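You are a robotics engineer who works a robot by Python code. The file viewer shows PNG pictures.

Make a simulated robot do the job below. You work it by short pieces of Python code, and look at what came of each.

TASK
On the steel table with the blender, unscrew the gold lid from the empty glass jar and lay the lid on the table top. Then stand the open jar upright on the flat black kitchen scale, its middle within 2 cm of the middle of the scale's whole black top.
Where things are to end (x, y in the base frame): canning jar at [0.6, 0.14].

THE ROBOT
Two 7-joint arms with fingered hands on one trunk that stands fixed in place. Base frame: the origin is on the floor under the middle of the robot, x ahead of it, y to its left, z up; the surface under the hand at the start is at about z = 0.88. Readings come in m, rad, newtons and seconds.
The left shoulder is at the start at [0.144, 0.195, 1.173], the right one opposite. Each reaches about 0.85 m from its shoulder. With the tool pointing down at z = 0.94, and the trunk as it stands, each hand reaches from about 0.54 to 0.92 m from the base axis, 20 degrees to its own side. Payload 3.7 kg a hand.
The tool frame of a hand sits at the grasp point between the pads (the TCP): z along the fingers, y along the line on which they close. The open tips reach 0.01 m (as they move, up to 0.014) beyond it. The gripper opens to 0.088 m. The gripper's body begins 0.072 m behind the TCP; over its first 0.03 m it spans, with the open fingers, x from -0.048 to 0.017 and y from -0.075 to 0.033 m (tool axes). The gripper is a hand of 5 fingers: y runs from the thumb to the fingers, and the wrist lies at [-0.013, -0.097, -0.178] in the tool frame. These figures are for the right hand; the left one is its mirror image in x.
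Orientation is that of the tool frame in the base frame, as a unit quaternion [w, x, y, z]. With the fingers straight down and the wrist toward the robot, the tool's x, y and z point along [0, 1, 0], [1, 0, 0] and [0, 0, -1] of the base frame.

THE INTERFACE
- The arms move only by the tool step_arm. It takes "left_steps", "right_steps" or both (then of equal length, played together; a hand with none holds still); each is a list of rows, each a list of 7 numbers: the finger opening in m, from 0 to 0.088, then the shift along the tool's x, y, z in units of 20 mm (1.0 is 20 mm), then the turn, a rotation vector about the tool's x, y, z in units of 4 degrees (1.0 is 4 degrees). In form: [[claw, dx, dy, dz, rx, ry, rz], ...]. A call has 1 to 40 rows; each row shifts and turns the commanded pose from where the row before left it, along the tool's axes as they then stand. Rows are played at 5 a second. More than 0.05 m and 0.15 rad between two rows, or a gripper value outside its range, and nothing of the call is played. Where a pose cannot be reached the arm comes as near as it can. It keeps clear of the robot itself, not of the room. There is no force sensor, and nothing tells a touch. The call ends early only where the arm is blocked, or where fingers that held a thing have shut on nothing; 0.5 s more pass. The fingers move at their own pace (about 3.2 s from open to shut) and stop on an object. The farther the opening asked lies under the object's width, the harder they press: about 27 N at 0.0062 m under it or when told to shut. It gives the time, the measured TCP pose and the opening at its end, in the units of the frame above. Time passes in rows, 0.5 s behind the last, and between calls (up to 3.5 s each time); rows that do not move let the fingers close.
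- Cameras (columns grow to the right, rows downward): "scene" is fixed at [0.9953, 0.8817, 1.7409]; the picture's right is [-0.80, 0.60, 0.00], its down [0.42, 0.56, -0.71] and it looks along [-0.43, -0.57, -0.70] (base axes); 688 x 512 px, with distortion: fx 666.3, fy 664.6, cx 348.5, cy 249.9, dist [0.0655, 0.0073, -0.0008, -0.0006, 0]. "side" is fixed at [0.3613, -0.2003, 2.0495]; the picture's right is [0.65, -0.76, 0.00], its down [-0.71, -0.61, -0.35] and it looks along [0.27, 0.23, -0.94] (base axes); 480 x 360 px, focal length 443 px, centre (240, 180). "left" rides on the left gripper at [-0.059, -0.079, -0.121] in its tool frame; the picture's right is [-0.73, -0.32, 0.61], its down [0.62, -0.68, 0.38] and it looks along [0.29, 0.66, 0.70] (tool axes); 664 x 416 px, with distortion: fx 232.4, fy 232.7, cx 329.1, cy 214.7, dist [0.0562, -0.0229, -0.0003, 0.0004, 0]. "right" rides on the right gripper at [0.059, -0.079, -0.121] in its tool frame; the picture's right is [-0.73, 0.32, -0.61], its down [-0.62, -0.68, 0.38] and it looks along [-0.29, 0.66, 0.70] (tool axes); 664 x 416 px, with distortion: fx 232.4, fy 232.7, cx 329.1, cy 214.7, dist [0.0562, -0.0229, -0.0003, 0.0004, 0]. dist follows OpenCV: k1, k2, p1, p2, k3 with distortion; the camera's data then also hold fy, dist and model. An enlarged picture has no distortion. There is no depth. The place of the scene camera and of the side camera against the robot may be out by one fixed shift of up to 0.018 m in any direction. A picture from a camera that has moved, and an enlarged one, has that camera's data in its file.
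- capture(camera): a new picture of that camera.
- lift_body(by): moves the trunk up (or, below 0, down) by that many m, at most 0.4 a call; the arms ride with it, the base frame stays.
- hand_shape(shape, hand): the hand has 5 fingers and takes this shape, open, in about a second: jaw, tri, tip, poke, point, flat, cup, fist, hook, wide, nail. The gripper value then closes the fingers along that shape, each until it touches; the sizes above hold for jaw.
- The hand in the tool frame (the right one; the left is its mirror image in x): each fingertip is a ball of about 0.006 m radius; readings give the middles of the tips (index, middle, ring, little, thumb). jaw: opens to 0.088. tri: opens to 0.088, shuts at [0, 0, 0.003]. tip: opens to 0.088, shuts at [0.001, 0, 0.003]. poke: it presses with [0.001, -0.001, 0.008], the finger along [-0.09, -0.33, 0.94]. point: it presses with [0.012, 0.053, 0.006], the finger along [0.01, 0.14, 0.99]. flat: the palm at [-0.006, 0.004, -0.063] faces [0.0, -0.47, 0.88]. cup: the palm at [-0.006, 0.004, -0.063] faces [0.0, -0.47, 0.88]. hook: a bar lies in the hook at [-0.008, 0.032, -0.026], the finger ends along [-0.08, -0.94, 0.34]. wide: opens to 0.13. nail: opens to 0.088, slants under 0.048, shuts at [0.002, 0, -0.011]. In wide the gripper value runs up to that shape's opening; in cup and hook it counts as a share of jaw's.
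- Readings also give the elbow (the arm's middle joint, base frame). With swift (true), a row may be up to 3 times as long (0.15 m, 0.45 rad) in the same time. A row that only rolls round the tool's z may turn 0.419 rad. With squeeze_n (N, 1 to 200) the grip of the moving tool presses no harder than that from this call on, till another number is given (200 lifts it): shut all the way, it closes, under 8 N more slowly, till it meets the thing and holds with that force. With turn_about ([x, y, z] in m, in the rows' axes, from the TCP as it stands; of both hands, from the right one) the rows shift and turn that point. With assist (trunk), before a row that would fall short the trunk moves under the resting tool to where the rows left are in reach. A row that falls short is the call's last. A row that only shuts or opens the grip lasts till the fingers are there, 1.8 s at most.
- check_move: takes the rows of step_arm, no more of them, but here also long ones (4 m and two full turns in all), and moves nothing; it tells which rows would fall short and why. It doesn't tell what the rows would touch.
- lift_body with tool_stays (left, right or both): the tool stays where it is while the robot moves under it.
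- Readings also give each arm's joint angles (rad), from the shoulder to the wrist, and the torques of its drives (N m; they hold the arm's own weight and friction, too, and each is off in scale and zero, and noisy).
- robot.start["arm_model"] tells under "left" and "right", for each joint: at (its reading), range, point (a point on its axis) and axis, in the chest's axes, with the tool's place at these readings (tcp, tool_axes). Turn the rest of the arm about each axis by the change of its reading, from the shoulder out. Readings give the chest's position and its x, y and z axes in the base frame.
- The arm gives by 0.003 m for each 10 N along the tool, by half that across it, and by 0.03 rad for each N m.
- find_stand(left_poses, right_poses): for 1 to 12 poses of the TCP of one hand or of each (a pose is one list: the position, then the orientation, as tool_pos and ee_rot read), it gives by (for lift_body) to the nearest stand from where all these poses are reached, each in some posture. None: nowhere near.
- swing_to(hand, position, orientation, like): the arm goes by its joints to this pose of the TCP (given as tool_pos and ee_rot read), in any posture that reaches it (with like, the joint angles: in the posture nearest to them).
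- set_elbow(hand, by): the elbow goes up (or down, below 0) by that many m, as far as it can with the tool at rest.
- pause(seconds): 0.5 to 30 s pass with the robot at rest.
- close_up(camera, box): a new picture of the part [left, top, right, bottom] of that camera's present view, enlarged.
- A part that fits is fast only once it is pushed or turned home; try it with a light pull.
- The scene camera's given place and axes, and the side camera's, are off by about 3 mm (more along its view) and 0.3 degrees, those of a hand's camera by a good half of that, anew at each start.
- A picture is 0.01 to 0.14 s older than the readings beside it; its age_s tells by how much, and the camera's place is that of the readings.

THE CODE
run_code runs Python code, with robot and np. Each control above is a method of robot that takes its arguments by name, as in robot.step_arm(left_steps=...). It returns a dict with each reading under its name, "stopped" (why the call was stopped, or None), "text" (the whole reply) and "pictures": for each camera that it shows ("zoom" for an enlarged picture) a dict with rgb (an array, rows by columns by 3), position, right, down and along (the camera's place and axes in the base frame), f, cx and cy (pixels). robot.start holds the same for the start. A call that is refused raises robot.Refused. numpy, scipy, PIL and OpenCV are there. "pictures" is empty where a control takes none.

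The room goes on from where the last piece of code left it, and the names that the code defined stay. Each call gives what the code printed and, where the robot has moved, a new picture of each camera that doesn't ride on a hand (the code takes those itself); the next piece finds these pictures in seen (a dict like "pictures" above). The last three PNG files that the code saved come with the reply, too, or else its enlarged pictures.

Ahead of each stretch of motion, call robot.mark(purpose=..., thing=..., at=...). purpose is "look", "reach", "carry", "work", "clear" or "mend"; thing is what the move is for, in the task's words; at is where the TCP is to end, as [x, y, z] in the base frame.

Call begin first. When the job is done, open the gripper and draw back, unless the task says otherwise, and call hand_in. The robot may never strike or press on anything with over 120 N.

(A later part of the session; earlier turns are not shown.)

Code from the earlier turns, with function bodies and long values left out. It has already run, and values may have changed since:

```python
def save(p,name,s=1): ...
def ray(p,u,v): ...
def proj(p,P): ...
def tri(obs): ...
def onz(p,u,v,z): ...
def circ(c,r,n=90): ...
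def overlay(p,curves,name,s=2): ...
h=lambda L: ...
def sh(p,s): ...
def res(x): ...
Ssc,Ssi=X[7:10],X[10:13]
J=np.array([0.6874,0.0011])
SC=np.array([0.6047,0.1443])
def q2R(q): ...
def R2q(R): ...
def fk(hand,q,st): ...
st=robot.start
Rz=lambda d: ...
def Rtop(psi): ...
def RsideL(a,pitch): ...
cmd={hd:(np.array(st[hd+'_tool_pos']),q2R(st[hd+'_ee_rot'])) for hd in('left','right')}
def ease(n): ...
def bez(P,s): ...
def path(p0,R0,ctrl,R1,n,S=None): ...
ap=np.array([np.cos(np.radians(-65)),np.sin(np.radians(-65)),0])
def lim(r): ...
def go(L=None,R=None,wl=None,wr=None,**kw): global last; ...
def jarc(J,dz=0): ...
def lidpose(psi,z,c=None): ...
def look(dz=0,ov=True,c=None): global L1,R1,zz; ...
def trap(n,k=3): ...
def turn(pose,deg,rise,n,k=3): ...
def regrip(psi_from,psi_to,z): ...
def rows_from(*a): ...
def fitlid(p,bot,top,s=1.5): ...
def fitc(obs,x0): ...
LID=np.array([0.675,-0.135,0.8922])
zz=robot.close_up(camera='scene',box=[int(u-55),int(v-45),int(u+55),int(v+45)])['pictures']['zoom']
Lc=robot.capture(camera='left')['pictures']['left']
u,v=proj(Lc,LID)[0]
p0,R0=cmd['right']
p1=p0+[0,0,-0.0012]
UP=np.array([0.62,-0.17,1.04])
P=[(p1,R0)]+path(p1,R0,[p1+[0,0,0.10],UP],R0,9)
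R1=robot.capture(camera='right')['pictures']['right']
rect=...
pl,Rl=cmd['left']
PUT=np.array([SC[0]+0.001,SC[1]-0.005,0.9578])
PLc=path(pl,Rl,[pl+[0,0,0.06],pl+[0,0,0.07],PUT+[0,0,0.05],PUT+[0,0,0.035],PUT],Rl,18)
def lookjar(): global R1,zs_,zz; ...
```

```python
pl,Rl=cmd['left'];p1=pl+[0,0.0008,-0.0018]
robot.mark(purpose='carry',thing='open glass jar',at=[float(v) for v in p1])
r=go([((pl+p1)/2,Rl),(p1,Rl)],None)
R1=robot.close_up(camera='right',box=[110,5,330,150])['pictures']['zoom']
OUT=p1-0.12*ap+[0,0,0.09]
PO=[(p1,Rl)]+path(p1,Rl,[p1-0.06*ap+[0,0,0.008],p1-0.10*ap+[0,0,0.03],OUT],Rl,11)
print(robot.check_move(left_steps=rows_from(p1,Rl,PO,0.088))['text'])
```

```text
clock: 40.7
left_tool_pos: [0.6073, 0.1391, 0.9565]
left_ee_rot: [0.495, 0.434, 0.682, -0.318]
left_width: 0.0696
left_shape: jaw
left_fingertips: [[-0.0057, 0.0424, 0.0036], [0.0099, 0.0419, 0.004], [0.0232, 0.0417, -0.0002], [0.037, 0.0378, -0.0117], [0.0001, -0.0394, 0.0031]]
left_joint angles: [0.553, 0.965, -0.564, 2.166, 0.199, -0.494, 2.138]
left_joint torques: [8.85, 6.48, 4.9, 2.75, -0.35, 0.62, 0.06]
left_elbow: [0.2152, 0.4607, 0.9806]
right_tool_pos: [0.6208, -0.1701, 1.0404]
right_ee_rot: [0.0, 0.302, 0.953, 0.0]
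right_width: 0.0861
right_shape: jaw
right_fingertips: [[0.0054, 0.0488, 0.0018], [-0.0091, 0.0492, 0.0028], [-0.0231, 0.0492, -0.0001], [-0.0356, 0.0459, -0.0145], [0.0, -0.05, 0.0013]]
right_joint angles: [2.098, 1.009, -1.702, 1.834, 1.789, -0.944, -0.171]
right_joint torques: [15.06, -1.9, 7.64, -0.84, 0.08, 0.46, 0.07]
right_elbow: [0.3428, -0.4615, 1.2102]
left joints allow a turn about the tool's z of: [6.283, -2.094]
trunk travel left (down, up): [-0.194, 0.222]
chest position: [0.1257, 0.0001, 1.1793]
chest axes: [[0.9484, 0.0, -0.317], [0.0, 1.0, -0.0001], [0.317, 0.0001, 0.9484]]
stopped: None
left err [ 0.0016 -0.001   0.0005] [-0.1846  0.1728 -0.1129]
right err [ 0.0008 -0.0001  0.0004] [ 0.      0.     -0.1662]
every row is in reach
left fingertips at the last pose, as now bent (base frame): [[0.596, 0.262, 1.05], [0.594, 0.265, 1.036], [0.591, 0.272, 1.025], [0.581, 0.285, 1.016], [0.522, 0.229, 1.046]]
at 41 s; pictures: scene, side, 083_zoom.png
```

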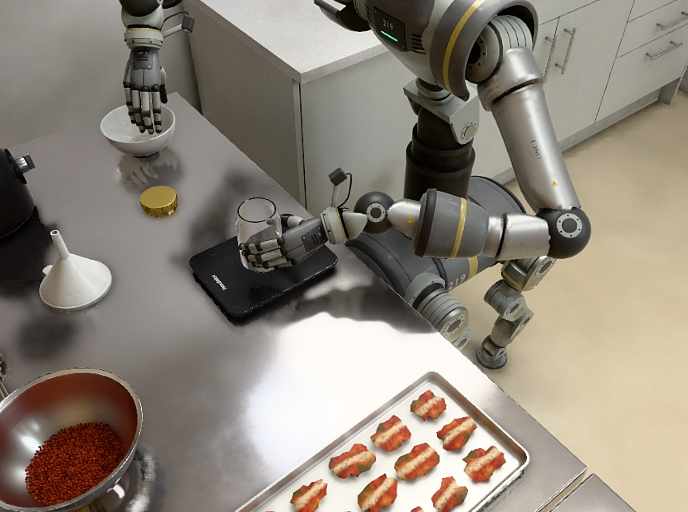

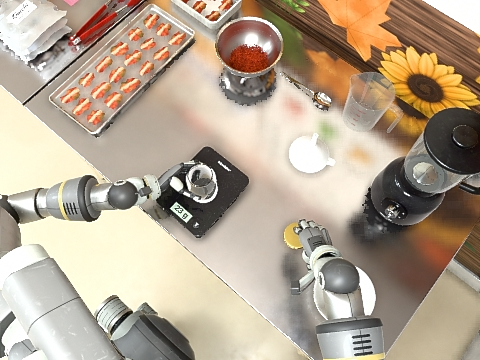

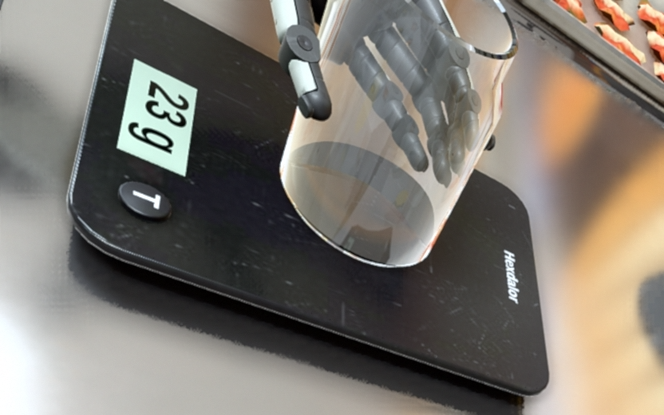

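```python
robot.mark(purpose='clear',thing='open glass jar',at=[float(v) for v in OUT])
r=go(PO,None,wl=0.088)
lookjar()
```

```text
clock: 44.5
left_tool_pos: [0.5562, 0.2488, 1.0456]
left_ee_rot: [0.495, 0.434, 0.682, -0.318]
left_width: 0.0859
left_shape: jaw
left_fingertips: [[-0.0047, 0.0506, 0.0023], [0.0098, 0.0499, 0.0045], [0.0231, 0.0504, 0.0], [0.0364, 0.0481, -0.0164], [-0.0004, -0.051, 0.0006]]
left_joint angles: [-0.485, 1.412, 0.567, 2.313, 0.436, -0.234, 2.3]
left_joint torques: [5.6, 6.64, 4.75, 0.4, -0.26, 0.46, 0.0]
left_elbow: [0.1347, 0.5265, 1.1272]
right_tool_pos: [0.6207, -0.1701, 1.0403]
right_ee_rot: [0.0, 0.302, 0.953, 0.0]
right_width: 0.0861
right_shape: jaw
right_fingertips: [[0.0054, 0.0488, 0.0018], [-0.0091, 0.0492, 0.0028], [-0.0231, 0.0492, -0.0001], [-0.0356, 0.0459, -0.0145], [0.0, -0.05, 0.0013]]
right_joint angles: [2.098, 1.009, -1.702, 1.834, 1.789, -0.944, -0.171]
right_joint torques: [15.37, -1.7, 7.83, -0.8, 0.08, 0.49, 0.05]
right_elbow: [0.3428, -0.4615, 1.2102]
left joints allow a turn about the tool's z of: [6.283, -2.793]
trunk travel left (down, up): [-0.194, 0.222]
chest position: [0.1258, -0.0, 1.1791]
chest axes: [[0.9483, 0.0, -0.3175], [0.0, 1.0, 0.0], [0.3175, 0.0, 0.9483]]
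stopped: None
left err [ 0.0012 -0.0001 -0.0004] [-0.1846  0.1728 -0.1129]
right err [ 0.0007 -0.0001  0.0003] [ 0.      0.     -0.1662]
at 45 s; pictures: scene, side, a.png, b.png, c.png
```

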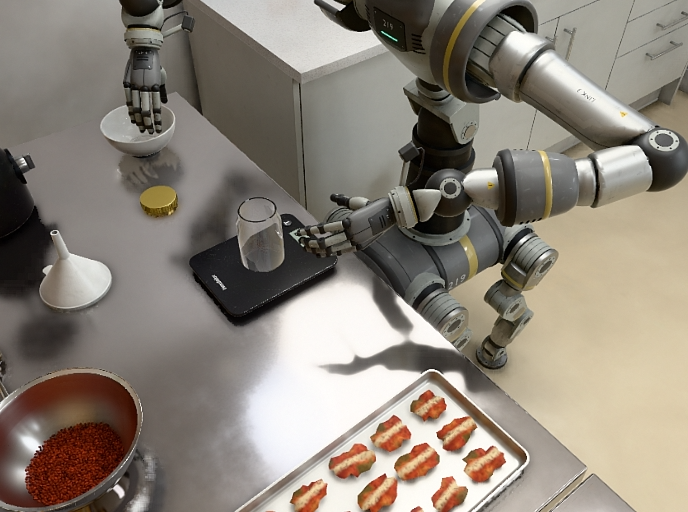

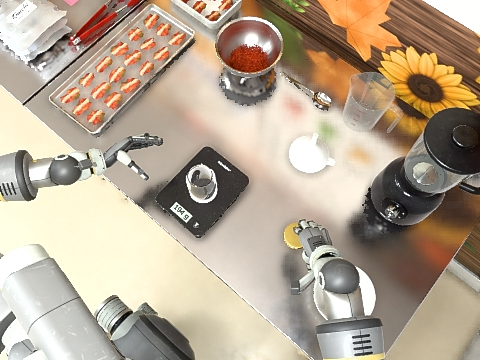

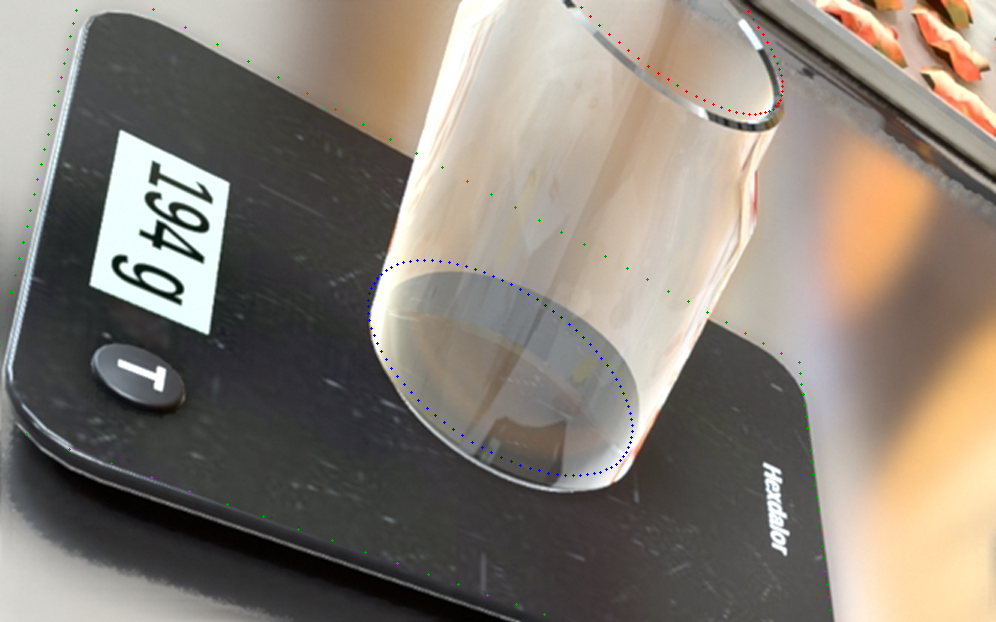

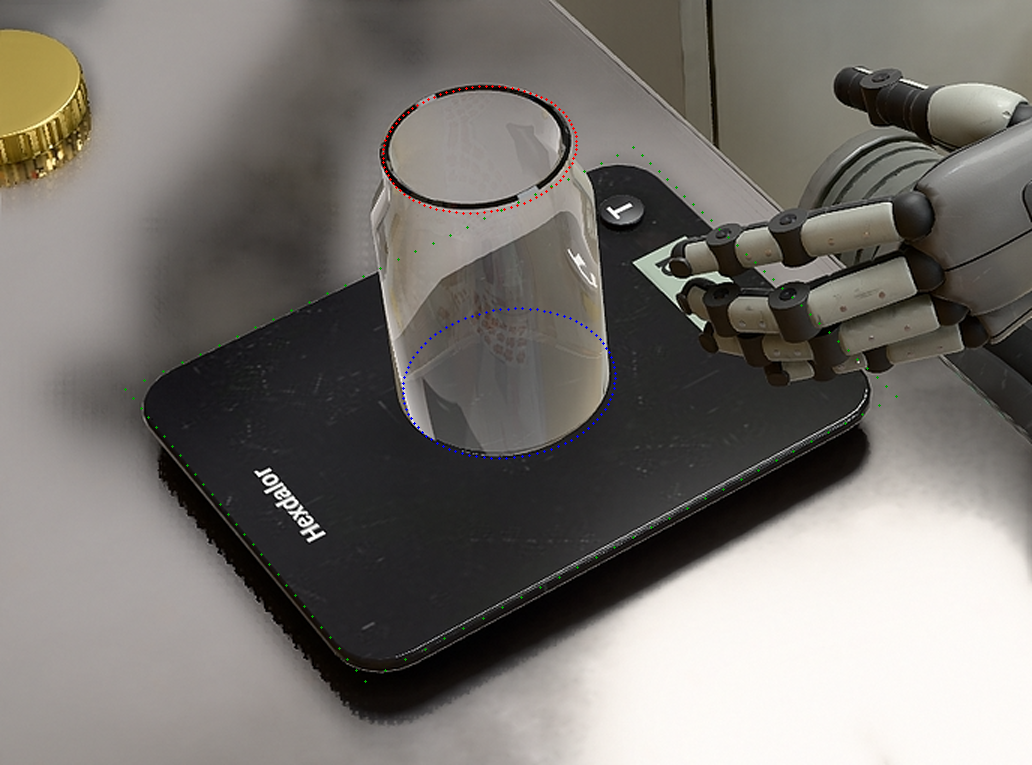

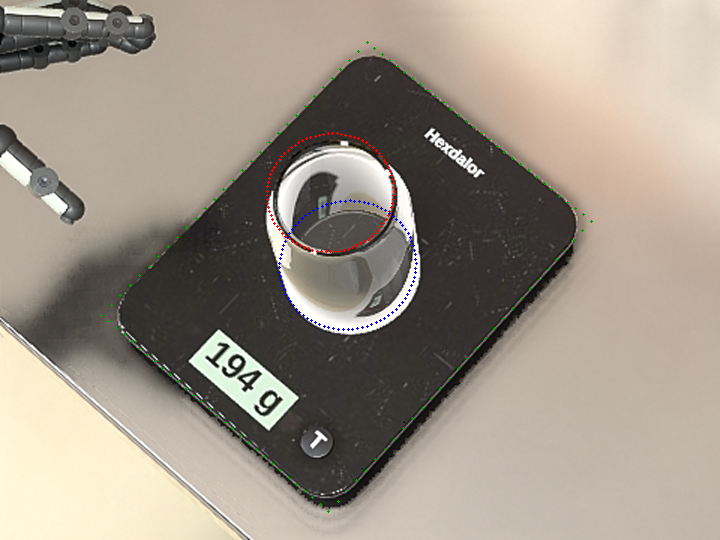

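Request:
hand_in()

```text
Handed in.
```

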